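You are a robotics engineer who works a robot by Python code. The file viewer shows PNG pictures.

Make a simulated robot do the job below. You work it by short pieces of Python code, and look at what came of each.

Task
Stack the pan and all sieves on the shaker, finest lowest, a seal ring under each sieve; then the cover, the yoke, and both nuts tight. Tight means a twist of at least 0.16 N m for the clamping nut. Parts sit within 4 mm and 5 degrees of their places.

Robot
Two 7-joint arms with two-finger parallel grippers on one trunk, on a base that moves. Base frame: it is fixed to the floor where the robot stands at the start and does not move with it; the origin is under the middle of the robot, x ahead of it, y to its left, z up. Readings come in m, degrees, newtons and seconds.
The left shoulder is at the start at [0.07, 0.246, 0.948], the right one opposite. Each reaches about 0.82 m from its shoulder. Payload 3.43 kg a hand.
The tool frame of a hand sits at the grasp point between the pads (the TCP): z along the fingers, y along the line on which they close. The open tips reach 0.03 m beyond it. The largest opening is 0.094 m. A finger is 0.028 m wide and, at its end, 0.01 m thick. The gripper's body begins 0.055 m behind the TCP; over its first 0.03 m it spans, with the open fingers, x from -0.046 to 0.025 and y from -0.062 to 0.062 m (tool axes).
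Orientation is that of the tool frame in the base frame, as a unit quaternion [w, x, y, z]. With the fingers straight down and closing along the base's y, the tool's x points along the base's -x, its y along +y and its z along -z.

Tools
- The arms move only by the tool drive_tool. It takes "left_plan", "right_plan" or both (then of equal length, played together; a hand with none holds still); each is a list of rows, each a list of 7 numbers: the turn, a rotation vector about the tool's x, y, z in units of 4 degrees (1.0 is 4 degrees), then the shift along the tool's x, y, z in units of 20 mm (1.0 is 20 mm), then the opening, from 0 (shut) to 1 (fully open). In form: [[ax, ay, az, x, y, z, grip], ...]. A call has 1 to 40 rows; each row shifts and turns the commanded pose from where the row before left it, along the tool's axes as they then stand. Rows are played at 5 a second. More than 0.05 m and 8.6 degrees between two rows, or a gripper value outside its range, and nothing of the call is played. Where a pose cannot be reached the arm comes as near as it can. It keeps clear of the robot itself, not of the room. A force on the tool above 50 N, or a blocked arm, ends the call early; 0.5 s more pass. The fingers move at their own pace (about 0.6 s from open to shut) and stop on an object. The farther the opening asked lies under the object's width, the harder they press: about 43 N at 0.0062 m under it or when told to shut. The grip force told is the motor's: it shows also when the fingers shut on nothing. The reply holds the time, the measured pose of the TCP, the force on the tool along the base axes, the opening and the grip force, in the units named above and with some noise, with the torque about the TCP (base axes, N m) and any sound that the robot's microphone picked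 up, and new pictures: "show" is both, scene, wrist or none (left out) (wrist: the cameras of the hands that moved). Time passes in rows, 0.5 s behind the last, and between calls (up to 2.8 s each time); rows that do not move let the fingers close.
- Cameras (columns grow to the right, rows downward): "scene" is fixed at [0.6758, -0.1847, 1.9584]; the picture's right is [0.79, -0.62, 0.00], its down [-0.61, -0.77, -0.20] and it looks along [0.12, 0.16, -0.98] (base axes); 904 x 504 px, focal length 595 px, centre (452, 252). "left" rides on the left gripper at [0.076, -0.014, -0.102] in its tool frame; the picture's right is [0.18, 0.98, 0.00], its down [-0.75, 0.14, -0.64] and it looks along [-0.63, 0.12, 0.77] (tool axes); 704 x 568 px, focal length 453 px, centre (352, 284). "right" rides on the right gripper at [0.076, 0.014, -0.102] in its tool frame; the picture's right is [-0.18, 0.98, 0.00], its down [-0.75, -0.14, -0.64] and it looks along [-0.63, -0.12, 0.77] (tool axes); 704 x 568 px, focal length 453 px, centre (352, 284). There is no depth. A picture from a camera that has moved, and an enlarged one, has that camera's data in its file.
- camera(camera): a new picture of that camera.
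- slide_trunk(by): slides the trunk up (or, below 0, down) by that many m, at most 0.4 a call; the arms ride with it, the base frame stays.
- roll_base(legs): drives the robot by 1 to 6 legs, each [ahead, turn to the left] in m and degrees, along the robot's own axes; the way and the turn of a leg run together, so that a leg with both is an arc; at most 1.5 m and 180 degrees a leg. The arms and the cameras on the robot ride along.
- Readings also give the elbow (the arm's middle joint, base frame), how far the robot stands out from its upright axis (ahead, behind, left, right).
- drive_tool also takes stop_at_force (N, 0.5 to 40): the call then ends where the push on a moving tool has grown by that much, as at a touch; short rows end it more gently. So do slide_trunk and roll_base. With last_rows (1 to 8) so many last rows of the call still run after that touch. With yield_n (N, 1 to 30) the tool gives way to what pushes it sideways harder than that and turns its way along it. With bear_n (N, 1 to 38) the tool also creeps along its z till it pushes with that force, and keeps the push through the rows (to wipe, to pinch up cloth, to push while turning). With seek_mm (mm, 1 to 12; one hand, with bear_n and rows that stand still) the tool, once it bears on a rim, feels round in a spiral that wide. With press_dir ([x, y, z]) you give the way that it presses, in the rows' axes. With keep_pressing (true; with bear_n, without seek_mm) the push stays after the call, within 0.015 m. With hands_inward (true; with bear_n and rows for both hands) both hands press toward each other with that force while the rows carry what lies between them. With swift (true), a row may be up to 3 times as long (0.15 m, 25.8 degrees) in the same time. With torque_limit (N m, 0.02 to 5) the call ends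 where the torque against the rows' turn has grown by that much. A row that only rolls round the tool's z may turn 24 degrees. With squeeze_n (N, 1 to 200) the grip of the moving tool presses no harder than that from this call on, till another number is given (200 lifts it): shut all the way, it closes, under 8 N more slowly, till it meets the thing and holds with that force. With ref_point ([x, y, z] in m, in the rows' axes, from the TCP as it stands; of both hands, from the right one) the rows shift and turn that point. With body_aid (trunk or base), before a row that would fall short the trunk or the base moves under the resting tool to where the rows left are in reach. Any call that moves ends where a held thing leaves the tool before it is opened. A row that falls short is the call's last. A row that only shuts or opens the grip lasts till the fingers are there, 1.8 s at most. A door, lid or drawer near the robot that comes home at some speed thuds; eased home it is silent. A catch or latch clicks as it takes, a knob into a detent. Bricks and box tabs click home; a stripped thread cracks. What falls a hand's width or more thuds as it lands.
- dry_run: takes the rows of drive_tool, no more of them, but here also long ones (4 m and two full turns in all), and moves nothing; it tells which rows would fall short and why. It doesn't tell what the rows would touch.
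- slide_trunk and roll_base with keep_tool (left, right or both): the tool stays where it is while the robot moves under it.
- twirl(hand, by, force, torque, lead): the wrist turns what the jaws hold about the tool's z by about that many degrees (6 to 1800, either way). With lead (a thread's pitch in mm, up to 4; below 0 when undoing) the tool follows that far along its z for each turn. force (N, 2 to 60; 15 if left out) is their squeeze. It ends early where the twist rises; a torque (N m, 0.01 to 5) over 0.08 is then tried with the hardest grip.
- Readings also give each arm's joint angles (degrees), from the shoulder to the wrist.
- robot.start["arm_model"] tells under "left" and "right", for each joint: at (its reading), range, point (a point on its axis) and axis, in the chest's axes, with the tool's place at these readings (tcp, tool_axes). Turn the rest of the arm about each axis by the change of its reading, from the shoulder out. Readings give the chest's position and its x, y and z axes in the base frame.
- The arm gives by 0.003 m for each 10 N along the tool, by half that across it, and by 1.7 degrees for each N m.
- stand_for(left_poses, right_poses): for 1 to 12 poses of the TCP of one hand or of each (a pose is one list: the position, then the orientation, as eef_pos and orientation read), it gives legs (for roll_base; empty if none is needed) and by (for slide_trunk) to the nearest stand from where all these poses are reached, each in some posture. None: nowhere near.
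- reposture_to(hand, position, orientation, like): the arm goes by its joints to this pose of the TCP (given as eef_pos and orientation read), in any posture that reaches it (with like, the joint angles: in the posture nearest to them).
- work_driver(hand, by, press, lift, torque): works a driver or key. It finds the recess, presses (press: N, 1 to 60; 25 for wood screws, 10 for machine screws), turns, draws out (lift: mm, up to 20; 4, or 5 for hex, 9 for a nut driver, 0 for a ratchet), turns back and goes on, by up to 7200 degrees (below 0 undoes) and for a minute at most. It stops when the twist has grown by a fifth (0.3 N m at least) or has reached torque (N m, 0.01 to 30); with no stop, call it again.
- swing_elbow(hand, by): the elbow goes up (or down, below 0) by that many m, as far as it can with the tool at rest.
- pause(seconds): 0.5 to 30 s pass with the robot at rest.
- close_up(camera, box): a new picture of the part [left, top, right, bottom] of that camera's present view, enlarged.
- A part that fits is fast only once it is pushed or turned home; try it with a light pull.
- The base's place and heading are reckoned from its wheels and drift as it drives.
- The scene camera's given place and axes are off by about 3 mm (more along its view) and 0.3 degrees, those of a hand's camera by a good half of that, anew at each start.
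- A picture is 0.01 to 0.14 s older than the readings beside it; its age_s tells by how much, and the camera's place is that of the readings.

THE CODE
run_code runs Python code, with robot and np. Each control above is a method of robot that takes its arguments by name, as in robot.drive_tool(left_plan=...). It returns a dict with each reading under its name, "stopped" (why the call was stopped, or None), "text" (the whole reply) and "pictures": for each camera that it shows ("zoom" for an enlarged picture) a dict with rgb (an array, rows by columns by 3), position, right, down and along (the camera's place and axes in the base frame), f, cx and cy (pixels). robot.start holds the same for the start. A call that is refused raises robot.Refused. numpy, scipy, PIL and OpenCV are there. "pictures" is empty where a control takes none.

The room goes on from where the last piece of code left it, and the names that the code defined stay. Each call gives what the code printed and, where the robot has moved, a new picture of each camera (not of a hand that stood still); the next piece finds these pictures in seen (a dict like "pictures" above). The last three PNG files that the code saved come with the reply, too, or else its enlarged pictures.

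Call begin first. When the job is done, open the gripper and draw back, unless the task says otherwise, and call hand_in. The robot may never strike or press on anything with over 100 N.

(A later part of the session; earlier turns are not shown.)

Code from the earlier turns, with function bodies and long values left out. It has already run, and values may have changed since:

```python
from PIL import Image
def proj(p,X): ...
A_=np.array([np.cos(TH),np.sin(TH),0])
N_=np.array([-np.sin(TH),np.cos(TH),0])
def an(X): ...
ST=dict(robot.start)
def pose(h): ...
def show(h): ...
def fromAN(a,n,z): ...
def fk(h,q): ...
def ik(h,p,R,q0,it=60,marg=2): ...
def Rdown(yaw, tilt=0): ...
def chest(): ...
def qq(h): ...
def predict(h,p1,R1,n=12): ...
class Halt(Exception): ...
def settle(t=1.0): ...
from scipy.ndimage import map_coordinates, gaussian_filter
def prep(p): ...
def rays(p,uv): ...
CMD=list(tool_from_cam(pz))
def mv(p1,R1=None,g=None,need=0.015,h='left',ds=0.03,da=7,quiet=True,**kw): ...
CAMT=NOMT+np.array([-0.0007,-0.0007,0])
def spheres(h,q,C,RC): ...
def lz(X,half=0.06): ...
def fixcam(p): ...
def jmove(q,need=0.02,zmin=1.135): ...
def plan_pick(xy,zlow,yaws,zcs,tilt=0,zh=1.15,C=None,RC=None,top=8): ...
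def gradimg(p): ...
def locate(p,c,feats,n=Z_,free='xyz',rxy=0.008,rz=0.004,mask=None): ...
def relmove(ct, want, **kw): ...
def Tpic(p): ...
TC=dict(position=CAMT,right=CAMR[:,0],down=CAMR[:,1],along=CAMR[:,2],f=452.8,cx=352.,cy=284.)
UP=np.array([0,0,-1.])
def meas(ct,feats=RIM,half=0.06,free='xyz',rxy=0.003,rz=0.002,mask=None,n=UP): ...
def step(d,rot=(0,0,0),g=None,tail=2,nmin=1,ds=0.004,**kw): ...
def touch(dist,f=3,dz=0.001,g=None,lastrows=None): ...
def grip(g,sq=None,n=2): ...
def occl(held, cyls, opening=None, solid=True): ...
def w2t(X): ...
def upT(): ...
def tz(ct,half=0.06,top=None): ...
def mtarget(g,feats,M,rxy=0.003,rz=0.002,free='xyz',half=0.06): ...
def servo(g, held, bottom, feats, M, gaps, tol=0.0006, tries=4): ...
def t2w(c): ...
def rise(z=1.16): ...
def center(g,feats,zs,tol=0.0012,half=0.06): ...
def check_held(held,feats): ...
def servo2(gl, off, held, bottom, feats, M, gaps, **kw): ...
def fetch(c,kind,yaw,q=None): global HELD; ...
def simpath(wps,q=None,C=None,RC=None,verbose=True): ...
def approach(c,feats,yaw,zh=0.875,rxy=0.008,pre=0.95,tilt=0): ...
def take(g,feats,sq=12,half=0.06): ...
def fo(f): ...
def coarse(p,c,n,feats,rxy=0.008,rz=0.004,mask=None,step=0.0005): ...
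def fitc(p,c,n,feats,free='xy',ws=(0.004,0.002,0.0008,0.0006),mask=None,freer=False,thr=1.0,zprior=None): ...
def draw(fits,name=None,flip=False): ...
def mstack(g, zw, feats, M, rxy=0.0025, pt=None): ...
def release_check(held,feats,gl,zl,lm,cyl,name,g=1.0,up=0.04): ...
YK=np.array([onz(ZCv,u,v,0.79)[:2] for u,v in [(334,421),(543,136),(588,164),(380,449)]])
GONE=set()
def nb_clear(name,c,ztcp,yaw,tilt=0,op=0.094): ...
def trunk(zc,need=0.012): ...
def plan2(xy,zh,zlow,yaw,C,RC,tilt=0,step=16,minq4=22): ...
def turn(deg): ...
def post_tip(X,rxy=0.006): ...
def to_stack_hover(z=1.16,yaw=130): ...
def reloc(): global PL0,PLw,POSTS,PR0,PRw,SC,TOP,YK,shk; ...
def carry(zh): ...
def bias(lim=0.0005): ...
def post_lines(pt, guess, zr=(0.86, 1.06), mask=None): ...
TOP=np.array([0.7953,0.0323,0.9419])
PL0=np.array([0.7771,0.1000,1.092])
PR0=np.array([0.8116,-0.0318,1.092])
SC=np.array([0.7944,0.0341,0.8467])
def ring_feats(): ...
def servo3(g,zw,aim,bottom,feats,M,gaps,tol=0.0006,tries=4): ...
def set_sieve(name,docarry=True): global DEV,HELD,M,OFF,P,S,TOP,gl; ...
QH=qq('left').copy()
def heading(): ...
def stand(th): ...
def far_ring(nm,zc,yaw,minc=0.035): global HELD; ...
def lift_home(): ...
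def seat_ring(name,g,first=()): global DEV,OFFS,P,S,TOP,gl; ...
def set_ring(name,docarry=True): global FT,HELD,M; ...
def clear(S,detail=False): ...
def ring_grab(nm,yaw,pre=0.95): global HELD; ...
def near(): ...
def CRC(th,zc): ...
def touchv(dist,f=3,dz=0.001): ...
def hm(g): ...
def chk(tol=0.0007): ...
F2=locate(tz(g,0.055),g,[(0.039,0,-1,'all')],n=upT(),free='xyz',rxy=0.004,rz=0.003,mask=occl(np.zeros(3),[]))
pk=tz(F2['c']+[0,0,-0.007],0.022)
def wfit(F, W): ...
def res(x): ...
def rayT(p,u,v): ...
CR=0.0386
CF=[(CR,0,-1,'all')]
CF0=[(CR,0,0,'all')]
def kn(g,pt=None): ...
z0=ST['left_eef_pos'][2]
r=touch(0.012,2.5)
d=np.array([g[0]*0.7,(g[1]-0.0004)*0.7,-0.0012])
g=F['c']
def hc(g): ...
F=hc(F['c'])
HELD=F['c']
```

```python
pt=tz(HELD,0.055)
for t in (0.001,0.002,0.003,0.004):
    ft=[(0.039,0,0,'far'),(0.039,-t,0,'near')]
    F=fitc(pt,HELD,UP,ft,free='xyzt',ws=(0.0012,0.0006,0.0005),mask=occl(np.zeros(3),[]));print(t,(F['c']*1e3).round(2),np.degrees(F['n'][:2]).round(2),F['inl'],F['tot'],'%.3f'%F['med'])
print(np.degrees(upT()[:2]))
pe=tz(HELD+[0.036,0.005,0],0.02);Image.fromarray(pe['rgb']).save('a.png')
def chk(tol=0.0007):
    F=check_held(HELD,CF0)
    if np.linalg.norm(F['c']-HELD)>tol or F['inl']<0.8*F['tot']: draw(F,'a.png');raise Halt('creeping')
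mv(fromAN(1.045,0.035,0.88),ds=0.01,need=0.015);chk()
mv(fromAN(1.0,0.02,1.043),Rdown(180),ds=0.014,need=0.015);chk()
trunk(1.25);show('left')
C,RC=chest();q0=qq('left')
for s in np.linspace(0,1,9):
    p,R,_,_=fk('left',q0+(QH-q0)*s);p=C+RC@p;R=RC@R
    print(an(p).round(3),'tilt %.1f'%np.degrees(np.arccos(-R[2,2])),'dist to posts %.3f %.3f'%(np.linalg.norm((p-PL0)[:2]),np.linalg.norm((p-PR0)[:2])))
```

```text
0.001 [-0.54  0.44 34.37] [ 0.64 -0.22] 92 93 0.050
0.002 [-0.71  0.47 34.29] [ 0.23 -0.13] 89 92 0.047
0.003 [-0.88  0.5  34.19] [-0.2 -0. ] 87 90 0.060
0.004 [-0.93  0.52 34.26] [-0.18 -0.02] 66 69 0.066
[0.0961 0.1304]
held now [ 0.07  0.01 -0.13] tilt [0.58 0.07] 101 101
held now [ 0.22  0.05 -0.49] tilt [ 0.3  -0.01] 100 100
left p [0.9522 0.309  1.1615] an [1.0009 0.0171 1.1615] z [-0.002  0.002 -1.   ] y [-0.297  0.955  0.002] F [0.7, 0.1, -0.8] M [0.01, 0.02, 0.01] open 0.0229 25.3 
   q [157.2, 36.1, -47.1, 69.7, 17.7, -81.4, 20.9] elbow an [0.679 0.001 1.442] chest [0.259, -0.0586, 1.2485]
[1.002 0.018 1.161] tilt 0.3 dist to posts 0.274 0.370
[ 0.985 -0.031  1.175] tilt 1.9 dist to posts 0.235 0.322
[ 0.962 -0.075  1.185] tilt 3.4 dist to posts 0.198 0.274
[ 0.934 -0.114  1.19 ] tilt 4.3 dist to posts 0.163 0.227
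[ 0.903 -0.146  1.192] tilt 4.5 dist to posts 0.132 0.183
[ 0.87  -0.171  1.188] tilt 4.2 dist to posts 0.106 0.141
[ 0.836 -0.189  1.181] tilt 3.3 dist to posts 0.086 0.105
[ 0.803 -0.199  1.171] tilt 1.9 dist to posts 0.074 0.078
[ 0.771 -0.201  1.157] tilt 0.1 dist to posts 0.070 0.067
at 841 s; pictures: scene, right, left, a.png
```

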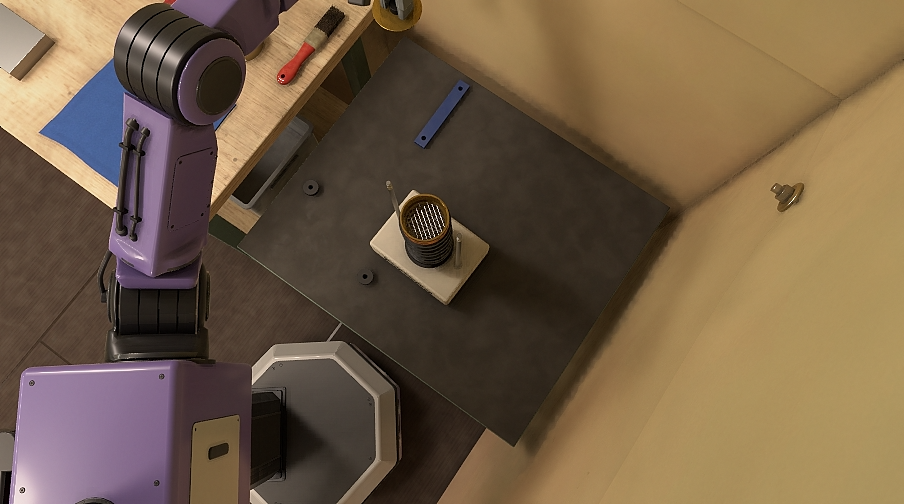

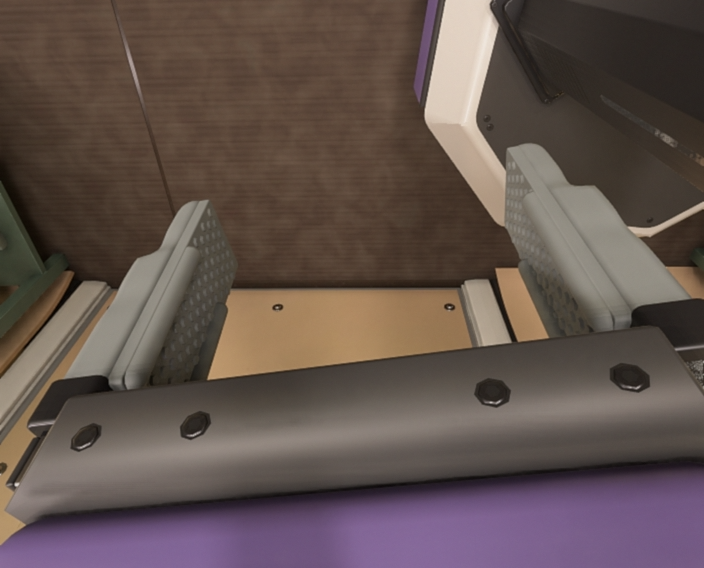

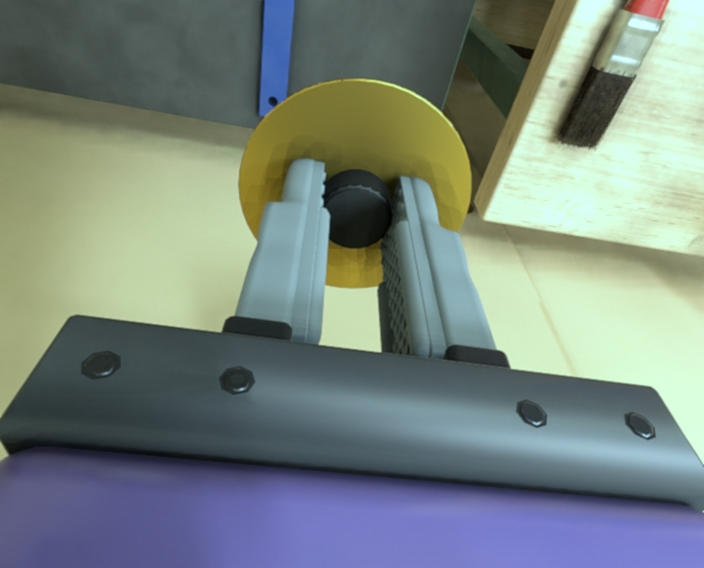

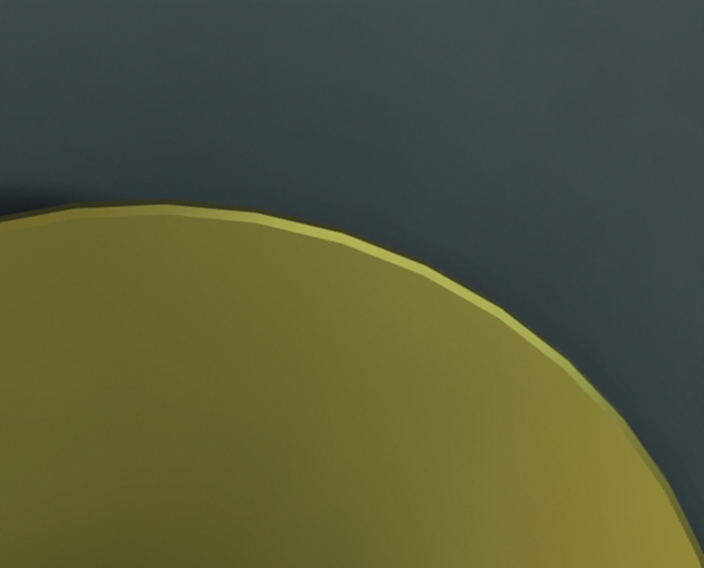

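```python
to_stack_hover();chk(0.001)
HC=np.array([0.0,0.00035,0.0325]);CCYL=[(0.039,0,0.003),(0.035,0.003,0.007)]
zh=TOP[2]+HC[2]+0.007+0.022
mv([TOP[0],TOP[1],zh],Rdown(130),need=0.005,ds=0.01,tail=2);chk(0.001)
M=occl(HC,CCYL);FT=ring_feats()
F=mstack(w2t(TOP),TOP[2],FT,M,rxy=0.004);print(F['c']*1e3,w2t(TOP)*1e3,F['inl'],F['tot']);draw(F,'b.png')
```

```text
q [164.4, -15.4, -32.9, 121.7, 43.6, -65.3, -25.3] stopped None minclear wallB 0.084
left p [0.7936 0.034  1.1596] an [ 0.7689 -0.1995  1.1596] z [ 0.002 -0.001 -1.   ] y [0.543 0.84  0.001] F [-0.5, 0.6, -1.8] M [0.01, -0.01, 0.02] open 0.0229 25.6 
   q [164.5, -15.3, -33.0, 121.8, 43.6, -65.3, -25.4] elbow an [ 0.482 -0.15   1.515] chest [0.2585, -0.06, 1.2486]
held now [ 0.38 -0.01 -0.75] tilt [ 0.37 -0.09] 99 99
held now [ 0.4  -0.03 -0.73] tilt [ 0.4  -0.15] 100 100
[-0.9025  0.4216 60.4379] [-1.023  -1.35   60.6904] 128 129
at 846 s; pictures: scene, left, b.png
```

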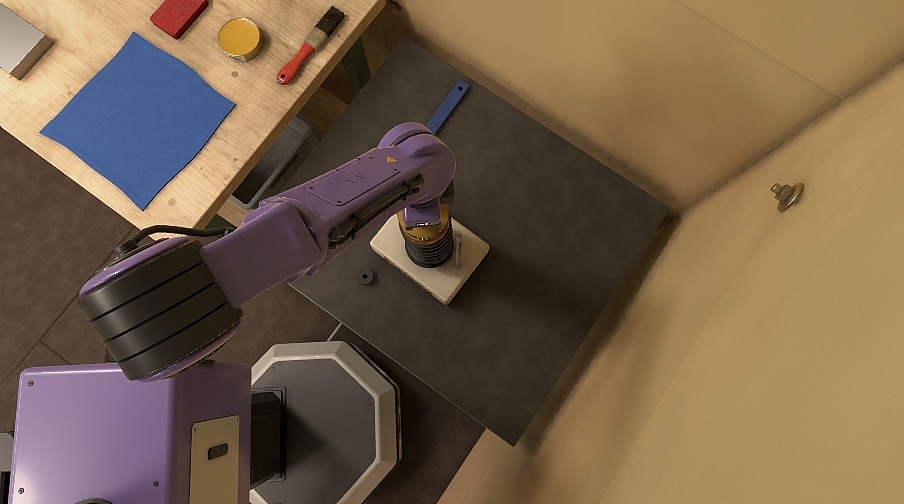

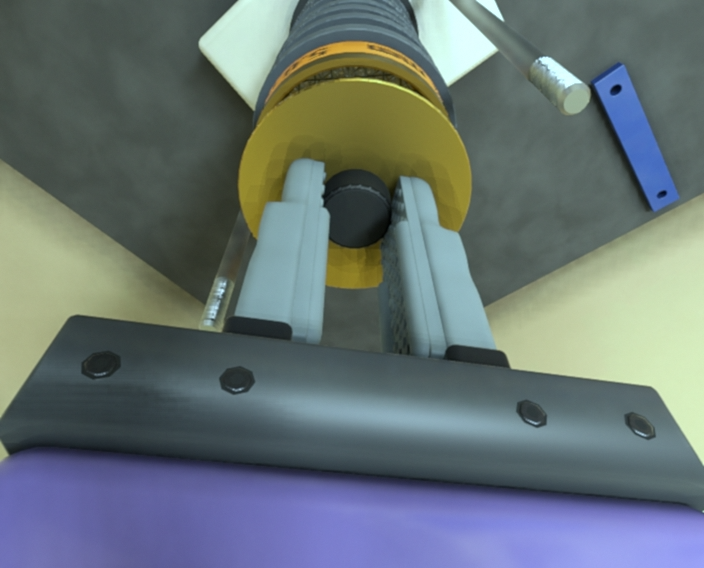

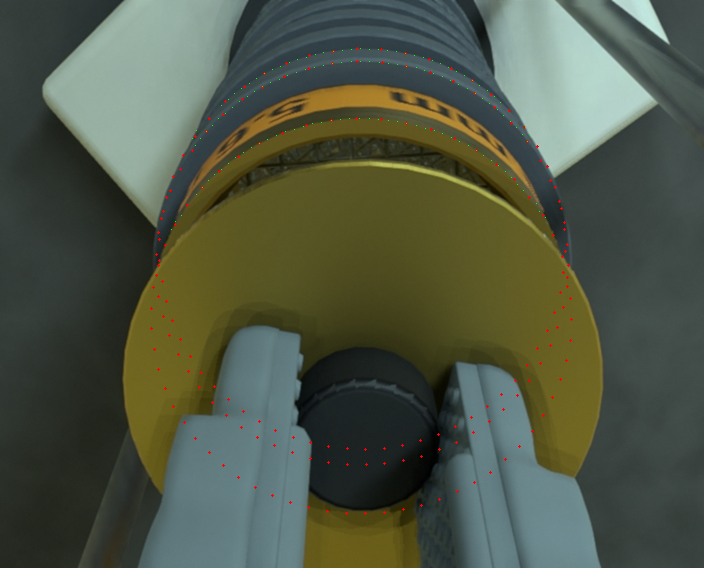

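```python
HC=np.array([0.0003,0.00035,0.0325]);zr=TOP[2]
gl=servo3(F['c'],zr,HC,HC[2]+0.007,FT,M,[0.010,0.003],tol=0.0005,tries=5)
z0=ST['left_eef_pos'][2];r=touch(0.015,3.5);dz=z0-r['left_eef_pos'][2];print(bool(r['stopped']),r['left_contact_force'],dz)
H=check_held(HELD,CF0);F=mstack(gl,zr,FT[1:],M,rxy=0.0015);gl=F['c'];print('rim in tool',gl*1e3,'cover',H['c']*1e3,F['inl']);draw(F,'a.png')
pe=tz(HC+[0.038,0.0,0.003],0.03);Image.fromarray(pe['rgb']).save('b.png')
```

```text
gap 10.3 off [-0.09  1.16] 124 126 0.030 [0.4, 0.0, 0.4]
gap 2.9 off [ 0.24 -0.73] 118 120 0.031 [0.0, 0.7, -0.6]
gap 2.9 off [-0.44  0.36] 105 107 0.031 [0.2, 0.1, -0.1]
gap 3.1 off [-0.44 -1.04] 114 116 0.027 [-0.5, 0.0, -0.4]
gap 2.5 off [0.53 1.09] 116 119 0.032 [0.9, 0.5, -0.3]
gap 4.1 off [ 1.34 -0.37] 89 112 0.144 [0.6, -0.1, -0.9]
True [-0.3, -0.1, 0.4] 0.008000000000000007
held now [ 0.41 -0.03 -0.89] tilt [-0.05  0.2 ] 86 87
rim in tool [ 1.8192 -0.5981 36.4006] cover [ 0.8519  0.2331 32.0431] 57
at 853 s; pictures: scene, left, a.png, b.png
```

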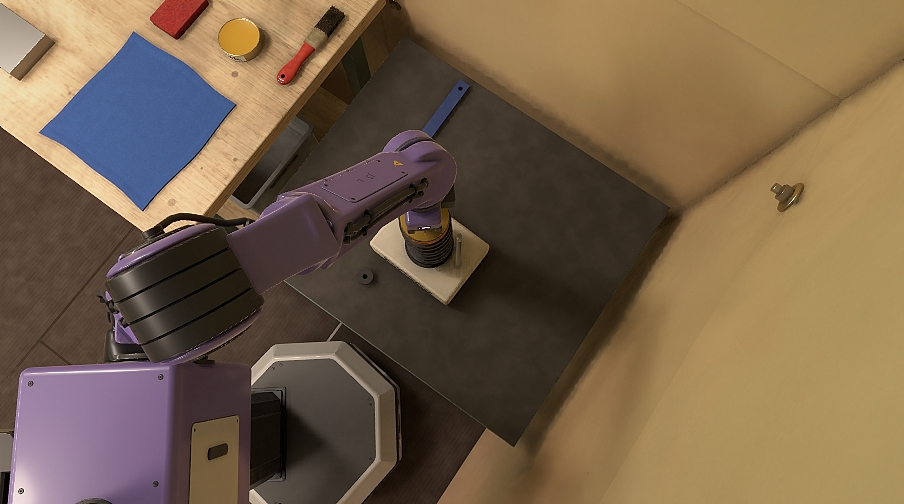

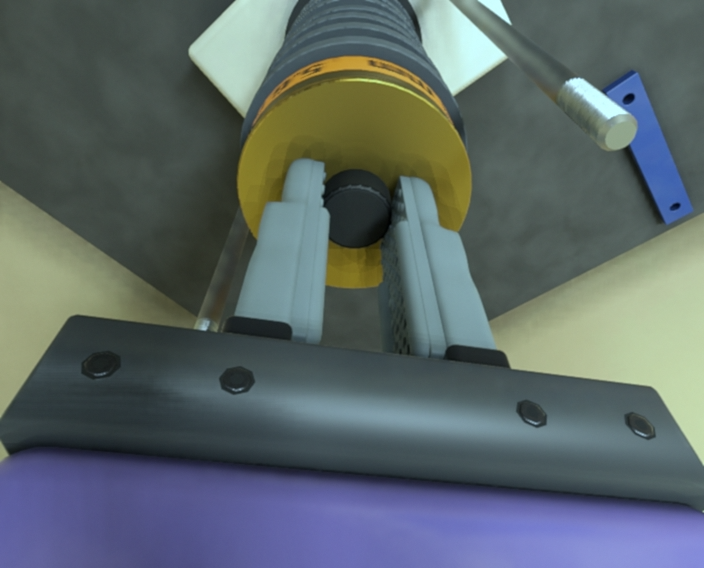

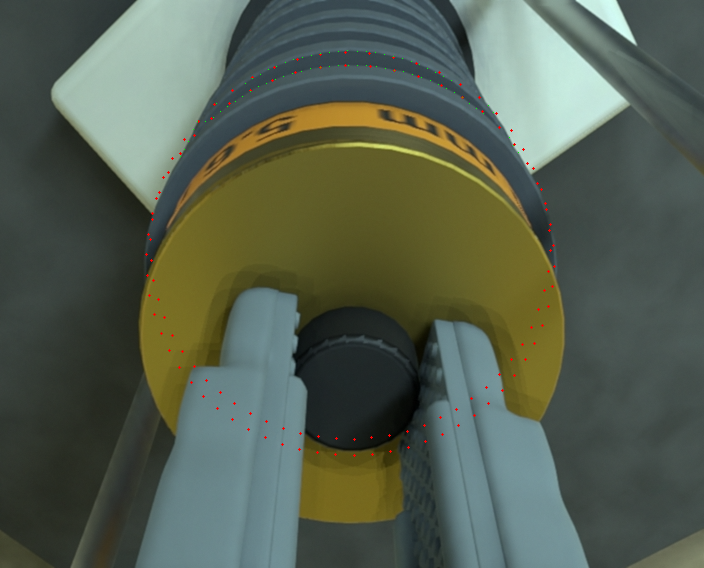

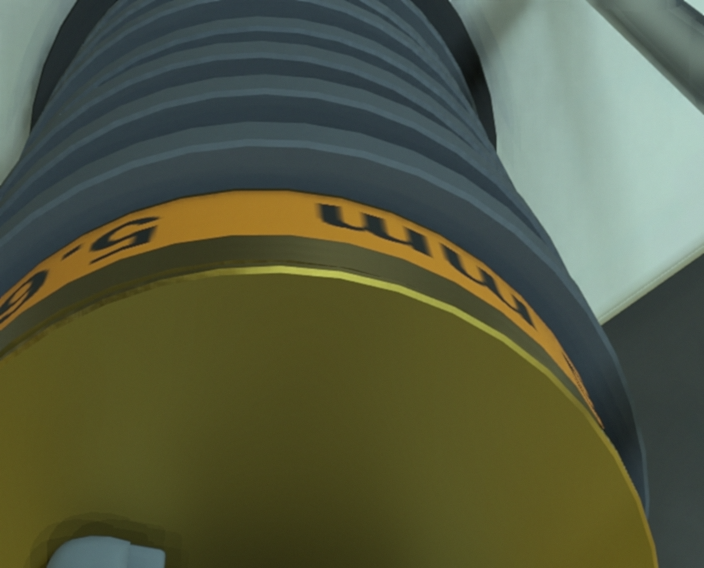

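```python
zs=[settle(0.5)['left_eef_pos'][2] for _ in range(3)];print(zs,np.mean(zs)-0.0322-TOP[2],ST['left_mean force'])
assert np.mean(zs)-0.0322-TOP[2]<0.0045
grip(0.33,n=2);grip(0.5,n=2);step([0,0,-0.04],ds=0.01,g=0.5);grip(0.9,n=2)
gq=H['c']+[0,0,0.04];pt=tz(gq+[0,0,0.008],0.066,top=0.055)
P=locate(pt,gq,CF0,n=upT(),free='xyzt',rxy=0.002,rz=0.002,mask=occl(np.zeros(3),[]));print(P['c']*1e3,t2w(P['c']),np.degrees(P['n'][:2]-upT()[:2]),P['inl'],P['tot'])
S=mstack(w2t(TOP),zr,FT[1:],occl(P['c'],CCYL),rxy=0.002,pt=pt);print(S['c']*1e3,S['inl'],S['tot'],(P['c']-S['c'])*1e3);draw([P,S],'a.png')
```

```text
[1.0816, 1.0816, 1.0816] 0.0038890879592885508 [0.51, 0.12, 0.5]
open 0.031 gf 0.0 F [-0.3, 0.3, 0.4] None
open 0.0467 gf 0.0 F [-0.4, 0.1, -0.3] None
open 0.0849 gf 0.1 F [0.0, 0.0, 0.1] None
[ 1.1873 -0.8245 70.8407] [0.7927 0.0362 1.049 ] [-0.4443  0.1054] 143 147
[ 0.3636 -1.2797 74.4106] 76 76 [ 0.8237  0.4552 -3.5699]
at 859 s; pictures: scene, left, a.png
```

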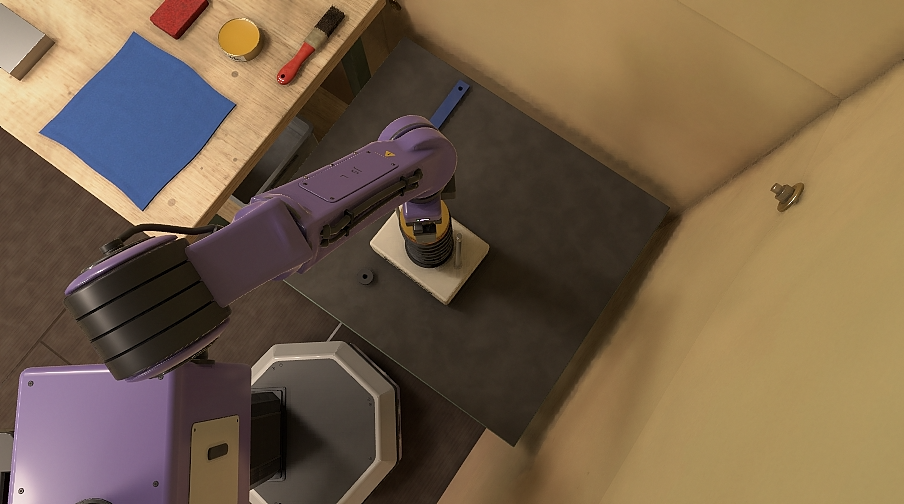

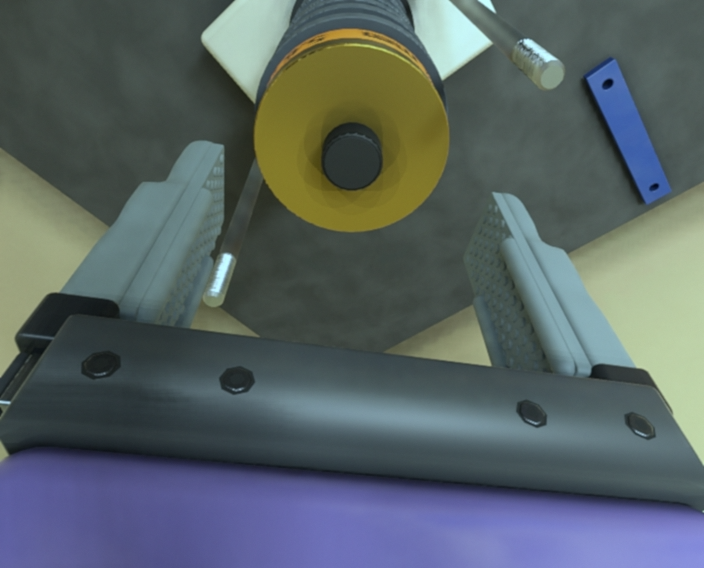

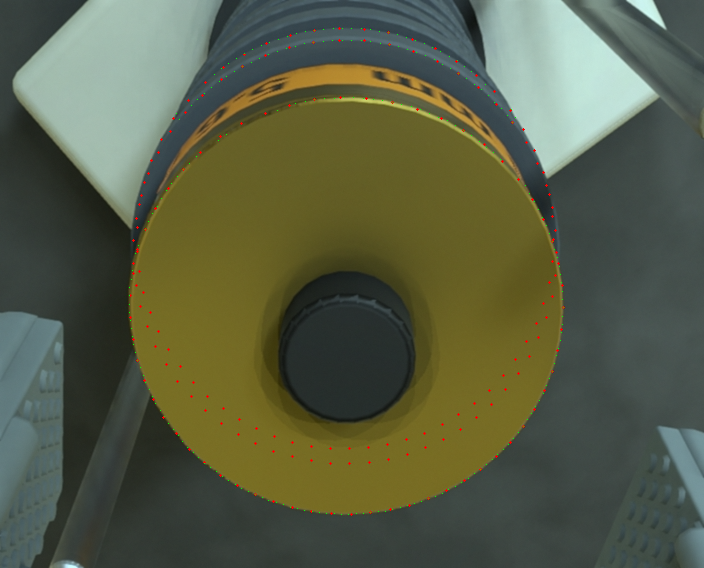

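```python
RIMZ=TOP[2];COV=t2w(P['c']);TOP=np.array([TOP[0],TOP[1],1.061])
mv([SC[0],SC[1],1.155],Rdown(130),need=0.005,ds=0.015,g=1.0)
u=(PL0-PR0);u/=np.linalg.norm(u);YP=np.degrees(np.arctan2(u@N_,u@A_));print(YP)
ph=np.array([SC[0],SC[1],1.165])+u*0.022
print(predict('left',ph,Rdown(YP)))
mv(ph,Rdown(YP),need=0.01,tail=2);show('left')
A=post_tip(PL0);draw(A,'a.png');Bq=post_tip(PR0);draw(Bq,'b.png')
for F in (A,Bq): print(F['c']*1e3,F['w'],F['inl'],F['tot'])
d=A['c']-Bq['c'];print(np.linalg.norm(d),np.degrees(np.arctan2(d[1],d[0])))
```

```text
87.66864405064995
(True, array([169.    ,  -9.8313, -32.7072, 122.9801,  34.6883, -63.4825, -64.9005]), {'post0': 0.085, 'post1': 0.084, 'wallR': 0.31, 'wallB': 0.299, 'frame': 0.417, 'bench': 0.329, 'table': 0.387, 'bolt': 0.296, 'stack': 0.117})
left p [0.7879 0.0541 1.1655] an [ 0.7693 -0.1786  1.1655] z [-0.001 -0.004 -1.   ] y [ 0.968  0.253 -0.002] F [-0.5, -0.2, 0.2] M [-0.01, -0.01, 0.0] open 0.0938 0.1 
   q [169.6, -9.1, -32.0, 123.2, 33.7, -63.1, -64.0] elbow an [ 0.492 -0.113  1.529] chest [0.258, -0.0592, 1.25]
[48.613   0.8391 73.3032] [0.7757 0.101  1.0912] 216 216
[-88.2229   0.8732  73.8546] [ 0.8105 -0.0314  1.091 ] 169 173
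0.13683695875764632 -0.01428726897479862
at 863 s; pictures: scene, left, a.png, b.png
```

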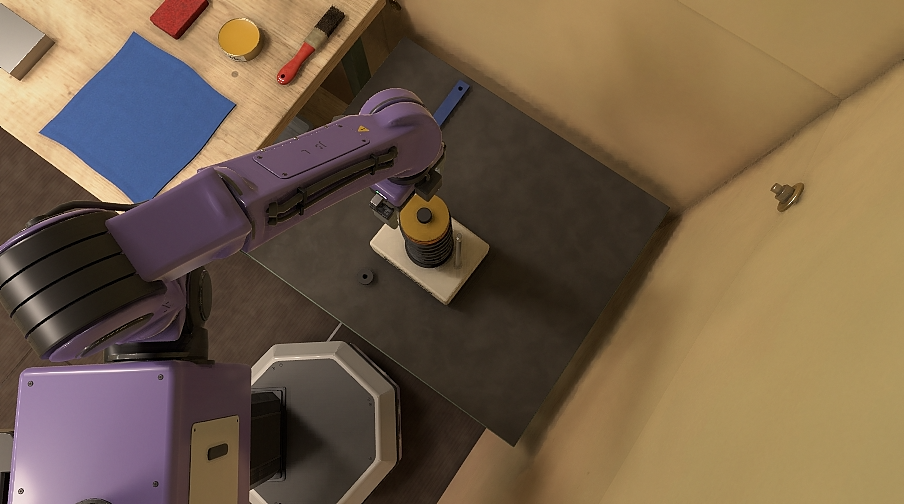

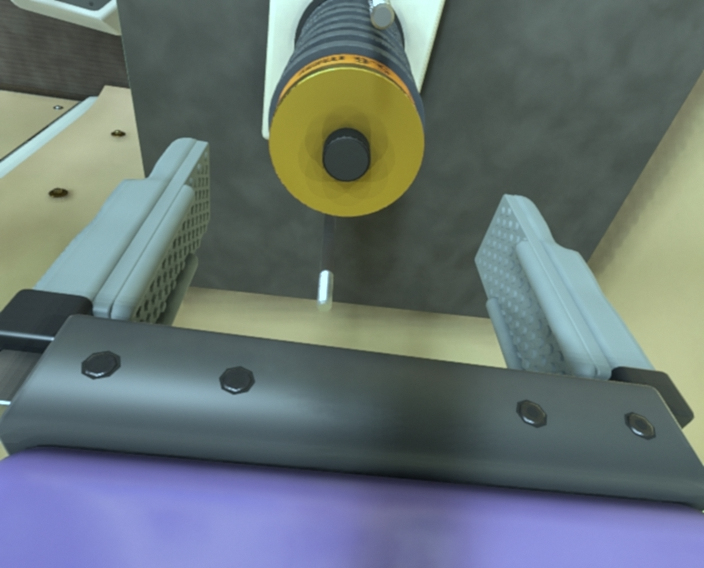

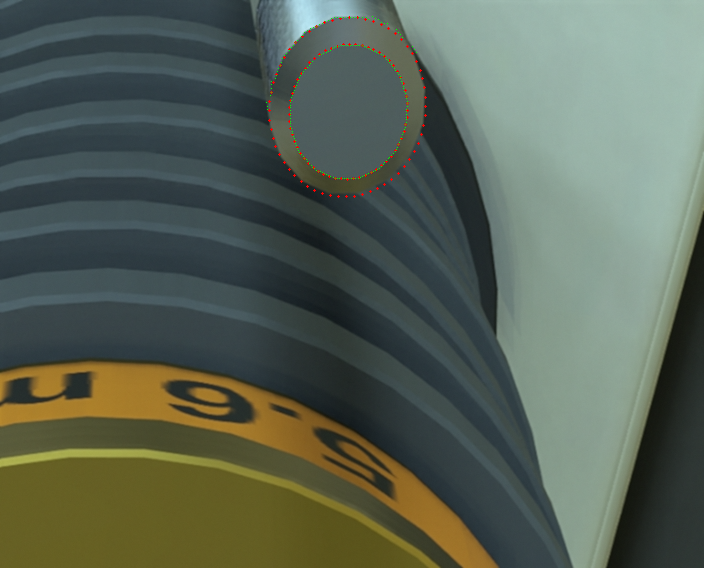

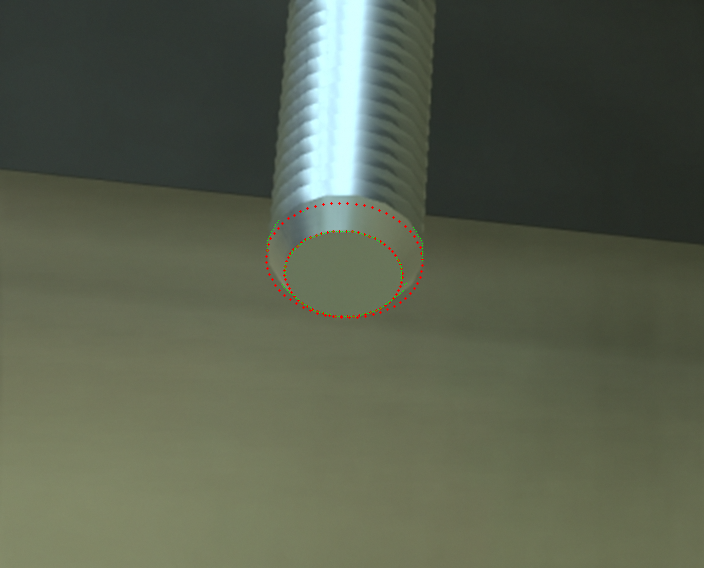

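```python
def yawnow():
    R=pose('left')[1];x=R[:,0];return np.degrees(np.arctan2(x@N_,x@A_))
gq=w2t(COV);pt=tz(gq,0.06)
CF9=[(0.039,0,0,'all')]
Pc=locate(pt,gq,CF9,n=upT(),free='xyz',rxy=0.003,rz=0.002,mask=occl(np.zeros(3),[]));print(Pc['c']*1e3,t2w(Pc['c']),Pc['inl'],Pc['tot']);draw(Pc,'a.png')
print('posts rel cover',(A['c']-Pc['c'])*1e3,(Bq['c']-Pc['c'])*1e3,'yaw',yawnow(),upT())
REF=dict(A=A['c'].copy(),B=Bq['c'].copy(),C=Pc['c'].copy(),yaw=yawnow(),up=upT(),p=pose('left')[0],q=qq('left'),pic=robot.camera(camera='left')['pictures']['left'])
print(YK,[an(y) for y in YK])
YC=np.mean(YK,0);YC[2]=0.79
for zc in (1.13,):
  C,RC=CRC(-52,zc)
  o=plan2(YC[:2],1.162-(1.25-zc),0.81,180,C,RC)
  for m,q,q1 in o[:5]:
        C2,RC2=chest();q0=qq('left')
        zs=[(C2+RC2@fk('left',q0+(q-q0)*s)[0])[2] for s in np.linspace(0,1,15)]
        d=clear(spheres('left',q1,C,RC),True)
        print(zc,'%.3f'%m,min(d,key=d.get),q.round(0),q1.round(0),'zmin %.3f'%min(zs))
```

```text
[-18.7646   0.1525 117.1259] [0.7922 0.0355 1.0476] 145 149
posts rel cover [ 67.3775   0.6866 -43.8227] [-69.4583   0.7207 -43.2713] yaw 87.63236164902783 [-0.004  -0.0019 -1.    ]
Traceback (most recent call last):
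  File "code136", line 8, in <module>
    print(YK,[an(y) for y in YK])
              ~~^^^
  File "code5", line 6, in an
    def an(X): X=np.array(X); return np.array([X@A_,X@N_,X[2]])
                                               ~^~~
ValueError: matmul: Input operand 1 has a mismatch in its core dimension 0, with gufunc signature (n?,k),(k,m?)->(n?,m?) (size 3 is different from 2)
at 863 s; pictures: a.png
```

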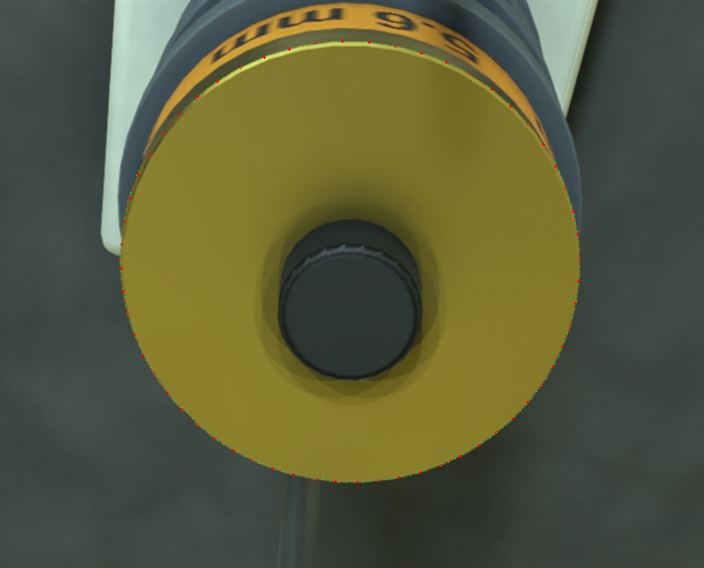

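```python
print(YK)
mv([SC[0],SC[1],1.16],Rdown(130),need=0.01,g=0.6)
C,RC=chest();ph=fromAN(0.99,-0.05,1.162)
q,ok=ik('left',RC.T@(ph-C),RC.T@Rdown(180),[155,40,-25,70,5,-85,27],marg=8);print(ok,q.round(0))
C2,RC2=CRC(-52,1.13)
print(simpath([(fromAN(1.0,-0.05,0.92),Rdown(180)),(fromAN(1.01,-0.05,0.81),Rdown(180))],q,C2,RC2))
jmove(q,zmin=1.145);mv(ph,Rdown(180));QYK=qq('left')
trunk(1.13)
mv(fromAN(1.0,-0.05,0.90),Rdown(180),need=0.02,ds=0.02,tail=2);show('left')
```

```text
[[0.9064 0.237 ]
 [1.0686 0.2884]
 [1.0763 0.2644]
 [0.9146 0.2133]]
True [161.  38. -34.  74.   4. -81.  35.]
[ 1.   -0.05  0.92] True [149.  46. -30.  74.  -2. -65.  30.] clear 0.086 lim 10
[ 1.01 -0.05  0.81] True [126.  54. -16.  65.  -4. -56.  26.] clear 0.042 lim 23
(True, np.float64(0.0420684654608733), np.float64(9.507961903912502), array([126.2878,  53.7785, -15.8403,  65.0247,  -4.1079, -55.6428,  25.8288]))
q [159.6, 35.9, -35.9, 74.4, 7.8, -80.4, 33.2] stopped None minclear post0 0.086
left p [0.9702 0.245  0.8988] an [ 0.9994 -0.0494  0.8988] z [-0.005  0.003 -1.   ] y [-0.298  0.954  0.005] F [0.1, -0.6, -0.3] M [-0.01, 0.0, 0.0] open 0.0562 0.1 
   q [142.9, 44.5, -30.2, 73.9, 3.3, -61.5, 26.0] elbow an [ 0.722 -0.013  1.272] chest [0.2577, -0.0585, 1.1323]
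at 873 s; pictures: scene, right, left
```

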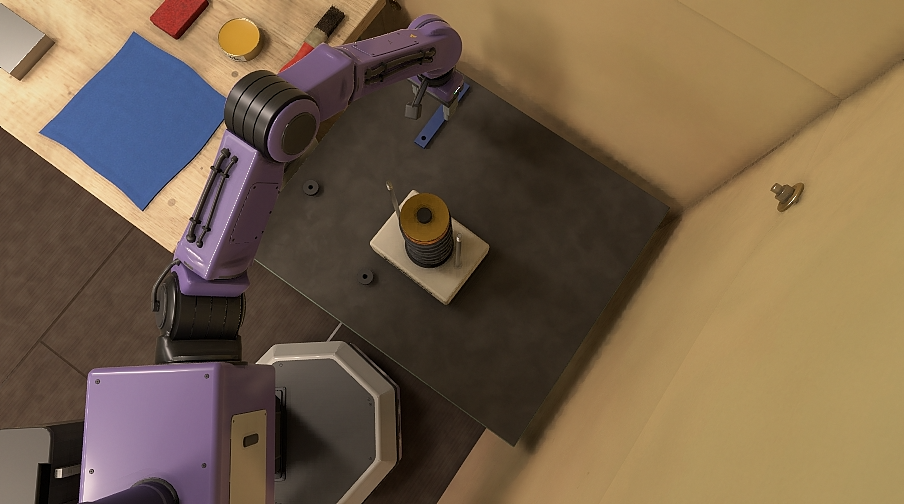

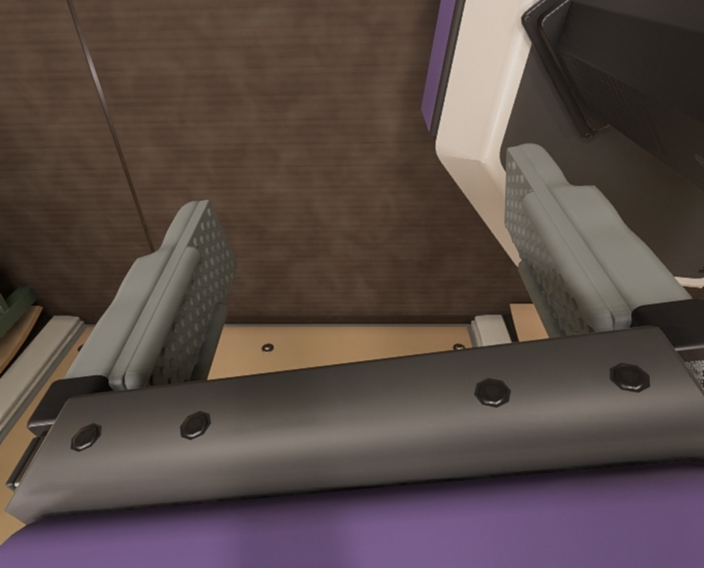

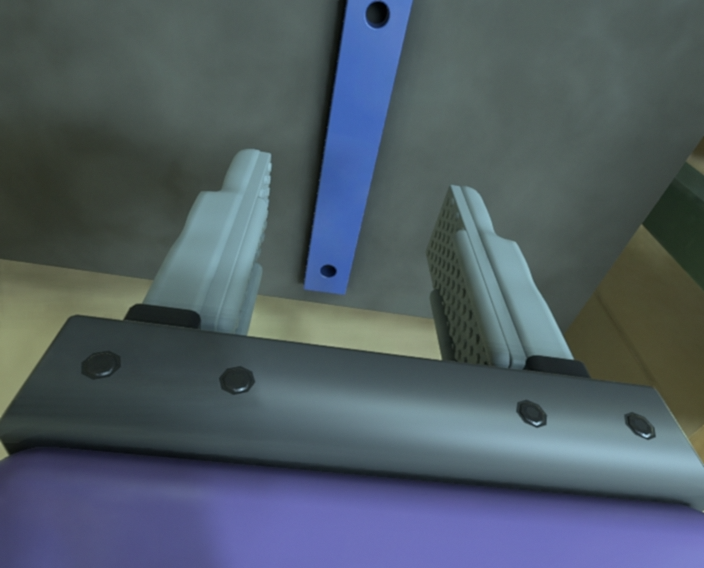

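```python
def onT(u,v,z):
    d=rays(TC,np.array([[u,v]],float))[0];return CAMT+d*(z-CAMT[2])/d[2]
def hole(g,r=0.005,half=0.02,freer=True,rxy=0.002,n=None,pt=None):
    n=upT() if n is None else n
    if pt is None: pt=tz(g,half)
    ft=[(r,0,1,'all')];c=coarse(pt,g,n,ft,rxy,0,None,step=0.0002);return fitc(pt,c,n,ft,free='xy',ws=(0.001,0.0005,0.0004),freer=freer)
zt=w2t([*pose('left')[0][:2],0.79])[2]
Hs=[]
for (u_,v_),nm in (((377,15),'a.png'),((328.5,271),'b.png')):
    g=onT(u_,v_,zt);g=onT(u_,v_,w2t([*t2w(g)[:2],0.79])[2]);F=hole(g);Hs.append(F);draw(F,nm);print(F['c']*1e3,F['feats'][0][0]*1e3,F['inl'],F['tot'],t2w(F['c']))
d=Hs[0]['c']-Hs[1]['c'];print(np.linalg.norm(d),np.degrees(np.arctan2(d[1],d[0])))
```

```text
[ 43.3329   1.7441 109.0671] 4.916902174008993 156 159 [0.9275 0.2336 0.79  ]
[-90.8654   2.1883 108.5065] 4.933821942734945 160 160 [1.0555 0.2741 0.79  ]
0.13420024631185928 -0.18966243411748185
at 873 s; pictures: a.png, b.png
```

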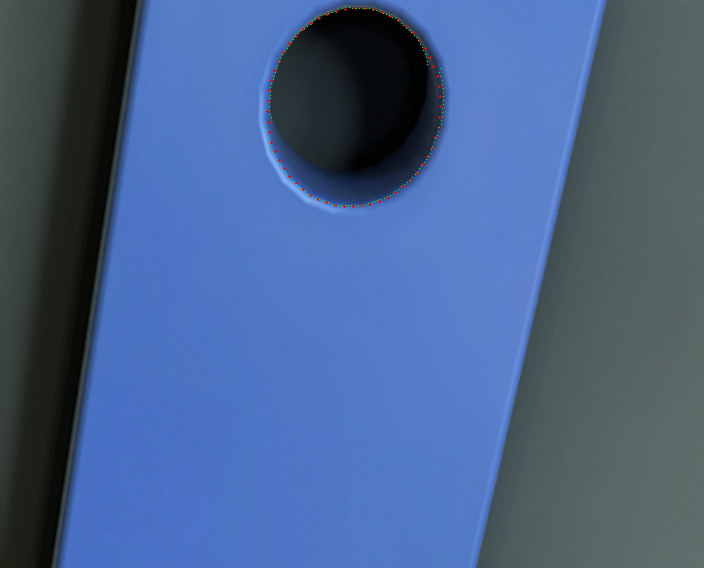

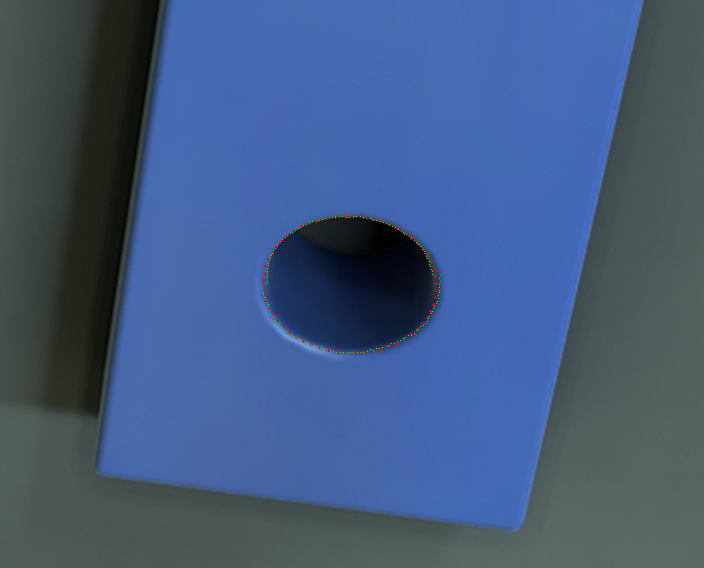

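```python
g=CAMT+(Hs[0]['c']-CAMT)*0.136/0.1342;print(g*1e3,t2w(g))
aim=np.array([0.052,0.0004,0])
ang=np.degrees(np.arctan2(d[1],d[0]))
R1=Rdown(yawnow()-ang);print(yawnow(),ang)
HW=t2w(g)
for zt_,ds_ in ((0.05,0.015),(0.030,0.006)):
    mv(HW-R1@(aim+[0,0,zt_]),R1,g=0.52,ds=ds_,tail=2,need=0.012)
    F=hole(w2t(HW),freer=False,rxy=0.003);print(F['c']*1e3,F['inl'],F['tot'],t2w(F['c']));HW=HW+R1@np.array([*(F['c']-w2t(HW))[:2],0])
g=F['c'];dd=np.array([g[0]-aim[0],g[1]-aim[1],0])
if np.linalg.norm(dd)>0.001: step(dd*0.85)
r=touch(0.014,2.5);print(bool(r['stopped']),r['left_contact_force'],r['left_eef_pos'])
F=hole(w2t(HW),freer=True,rxy=0.003);print(F['c']*1e3,F['feats'],F['inl'],F['tot'],t2w(F['c']));draw(F,'a.png');show('left')
```

```text
[ 42.9042   1.9647 111.8981] [0.9278 0.2339 0.7872]
-179.6378617441939 -0.18966243411748185
[50.0897 -0.3999 49.2225] 154 158 [0.9275 0.235  0.7871]
[50.7529 -0.162  28.4408] 157 159 [0.9276 0.2337 0.7878]
True [0.5, 0.9, 0.9] [0.9772, 0.2502, 0.8111]
[51.1309  0.3676 23.9444] [[np.float64(0.005061304234354014), 0, 1, 'all']] 159 159 [0.9277 0.2352 0.7867]
left p [0.9772 0.2502 0.8111] an [ 1.0077 -0.0464  0.8111] z [-0.003  0.006 -1.   ] y [-0.306  0.952  0.006] F [0.5, 0.9, 0.9] M [-0.01, -0.01, 0.03] open 0.0492 0.0 
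   q [125.2, 50.9, -18.9, 65.9, 1.2, -54.3, 23.5] elbow an [ 0.749 -0.021  1.209] chest [0.2584, -0.059, 1.131]
at 879 s; pictures: scene, left, a.png
```

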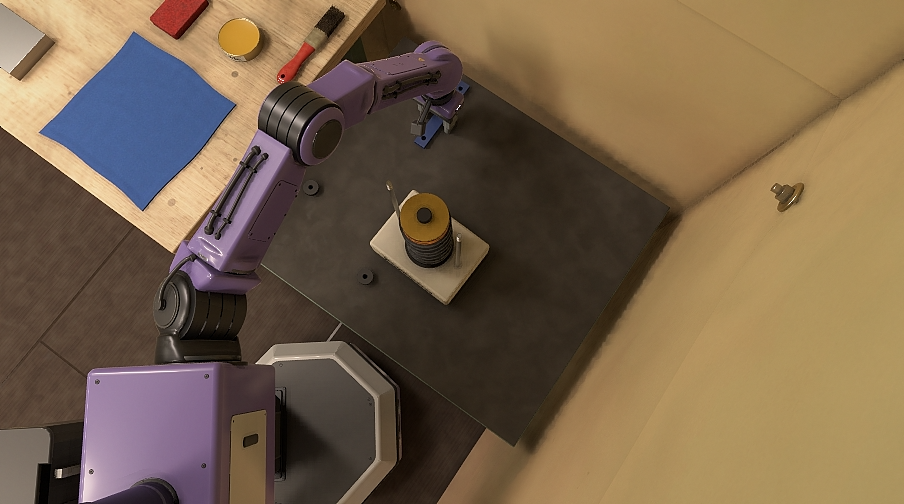

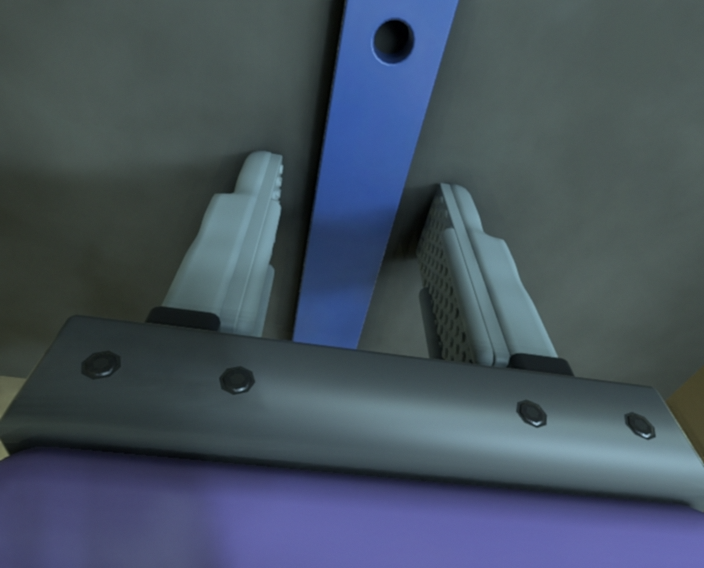

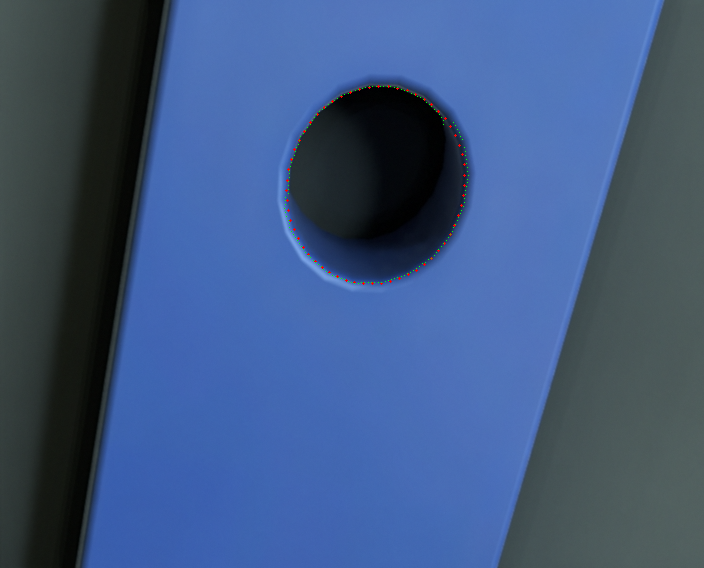

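```python
CMD[1]=R1;step([0,0,-0.001]);grip(0.34,n=2);grip(0,40,n=5)
def line_edge(pt,xs,y,z,pol,w=0.0015):
    G=prep(pt);out=[]
    for x in xs:
        ys=np.arange(y-w,y+w,0.00002);X=np.stack([np.full_like(ys,x),ys,np.full_like(ys,z)],1);uv=proj(pt,X)
        if uv.min()<3 or uv[:,0].max()>700 or uv[:,1].max()>564: continue
        I=np.stack([map_coordinates(G[...,k],[uv[:,1]-0.5,uv[:,0]-0.5],order=1) for k in range(3)],-1);b=I[:,2]-0.5*(I[:,0]+I[:,1])
        gr=pol*(b[10:]-b[:-10]);k=gr.argmax();out.append((x,ys[k+5]))
    return np.array(out)
def yk(g,name=None):
    F=hole(g,freer=True,rxy=0.0012,n=UP);r=F['feats'][0][0]
    pt=tz(np.array([0.015,0,g[2]]),0.075);xs=np.r_[np.arange(0.02,0.056,0.002),np.arange(-0.04,-0.02,0.002)]
    xs=np.arange(0.018,0.057,0.0015)
    L=line_edge(pt,xs,-0.012,g[2],1);Rr=line_edge(pt,xs,0.0128,g[2],-1);a=np.polyfit(L[:,0],L[:,1],1);b=np.polyfit(Rr[:,0],Rr[:,1],1)
    print('hole',(F['c']*1e3).round(2),'r %.3f'%(r*1e3),F['inl'],'edges: slope deg %.2f %.2f  y0 %.2f %.2f'%(np.degrees(a[0]),np.degrees(b[0]),a[1]*1e3,b[1]*1e3),len(L),len(Rr),ST['left_opening'],ST['left_gripper_force'])
    if name: Image.fromarray(pt['rgb']).save(name)
    return F
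g=np.array([0.0511,0.0004,0.0242]);F=yk(g)
mv(CMD[0]+[0,0,0.012],ds=0.004,tail=4,need=0.01);print('weight',ST['left_mean force'],ST['left_moment']);F=yk(F['c'])
settle(3);F=yk(F['c'])
step([0,0,-0.012],ds=0.012,tail=0);step([0,0,0.012],ds=0.012,tail=0);step([0,0.012,0],ds=0.012,tail=0);step([0,-0.012,0],ds=0.012,tail=1)
F=yk(F['c'],'a.png');draw(F,'b.png');HY=F['c']
```

```text
open 0.0315 gf 0.1 F [0.3, 0.0, -0.3] None
open 0.0254 gf 43.2 F [-0.3, 0.9, -0.5] None
hole [50.9  1.  24.2] r 5.051 155 edges: slope deg 0.36 0.23  y0 -12.34 13.85 27 27 0.0254 43.2
weight [0.19, 0.21, -1.09] [-0.02, 0.0, -0.01]
hole [50.94  1.02 24.2 ] r 5.060 148 edges: slope deg 0.34 0.23  y0 -12.33 13.85 27 27 0.0253 43.3
hole [50.95  1.   24.2 ] r 5.061 148 edges: slope deg 0.30 0.21  y0 -12.32 13.82 27 27 0.0253 42.4
hole [50.94  0.97 24.2 ] r 5.059 150 edges: slope deg 0.31 0.23  y0 -12.35 13.77 27 27 0.0253 43.4
at 891 s; pictures: scene, left, a.png, b.png
```

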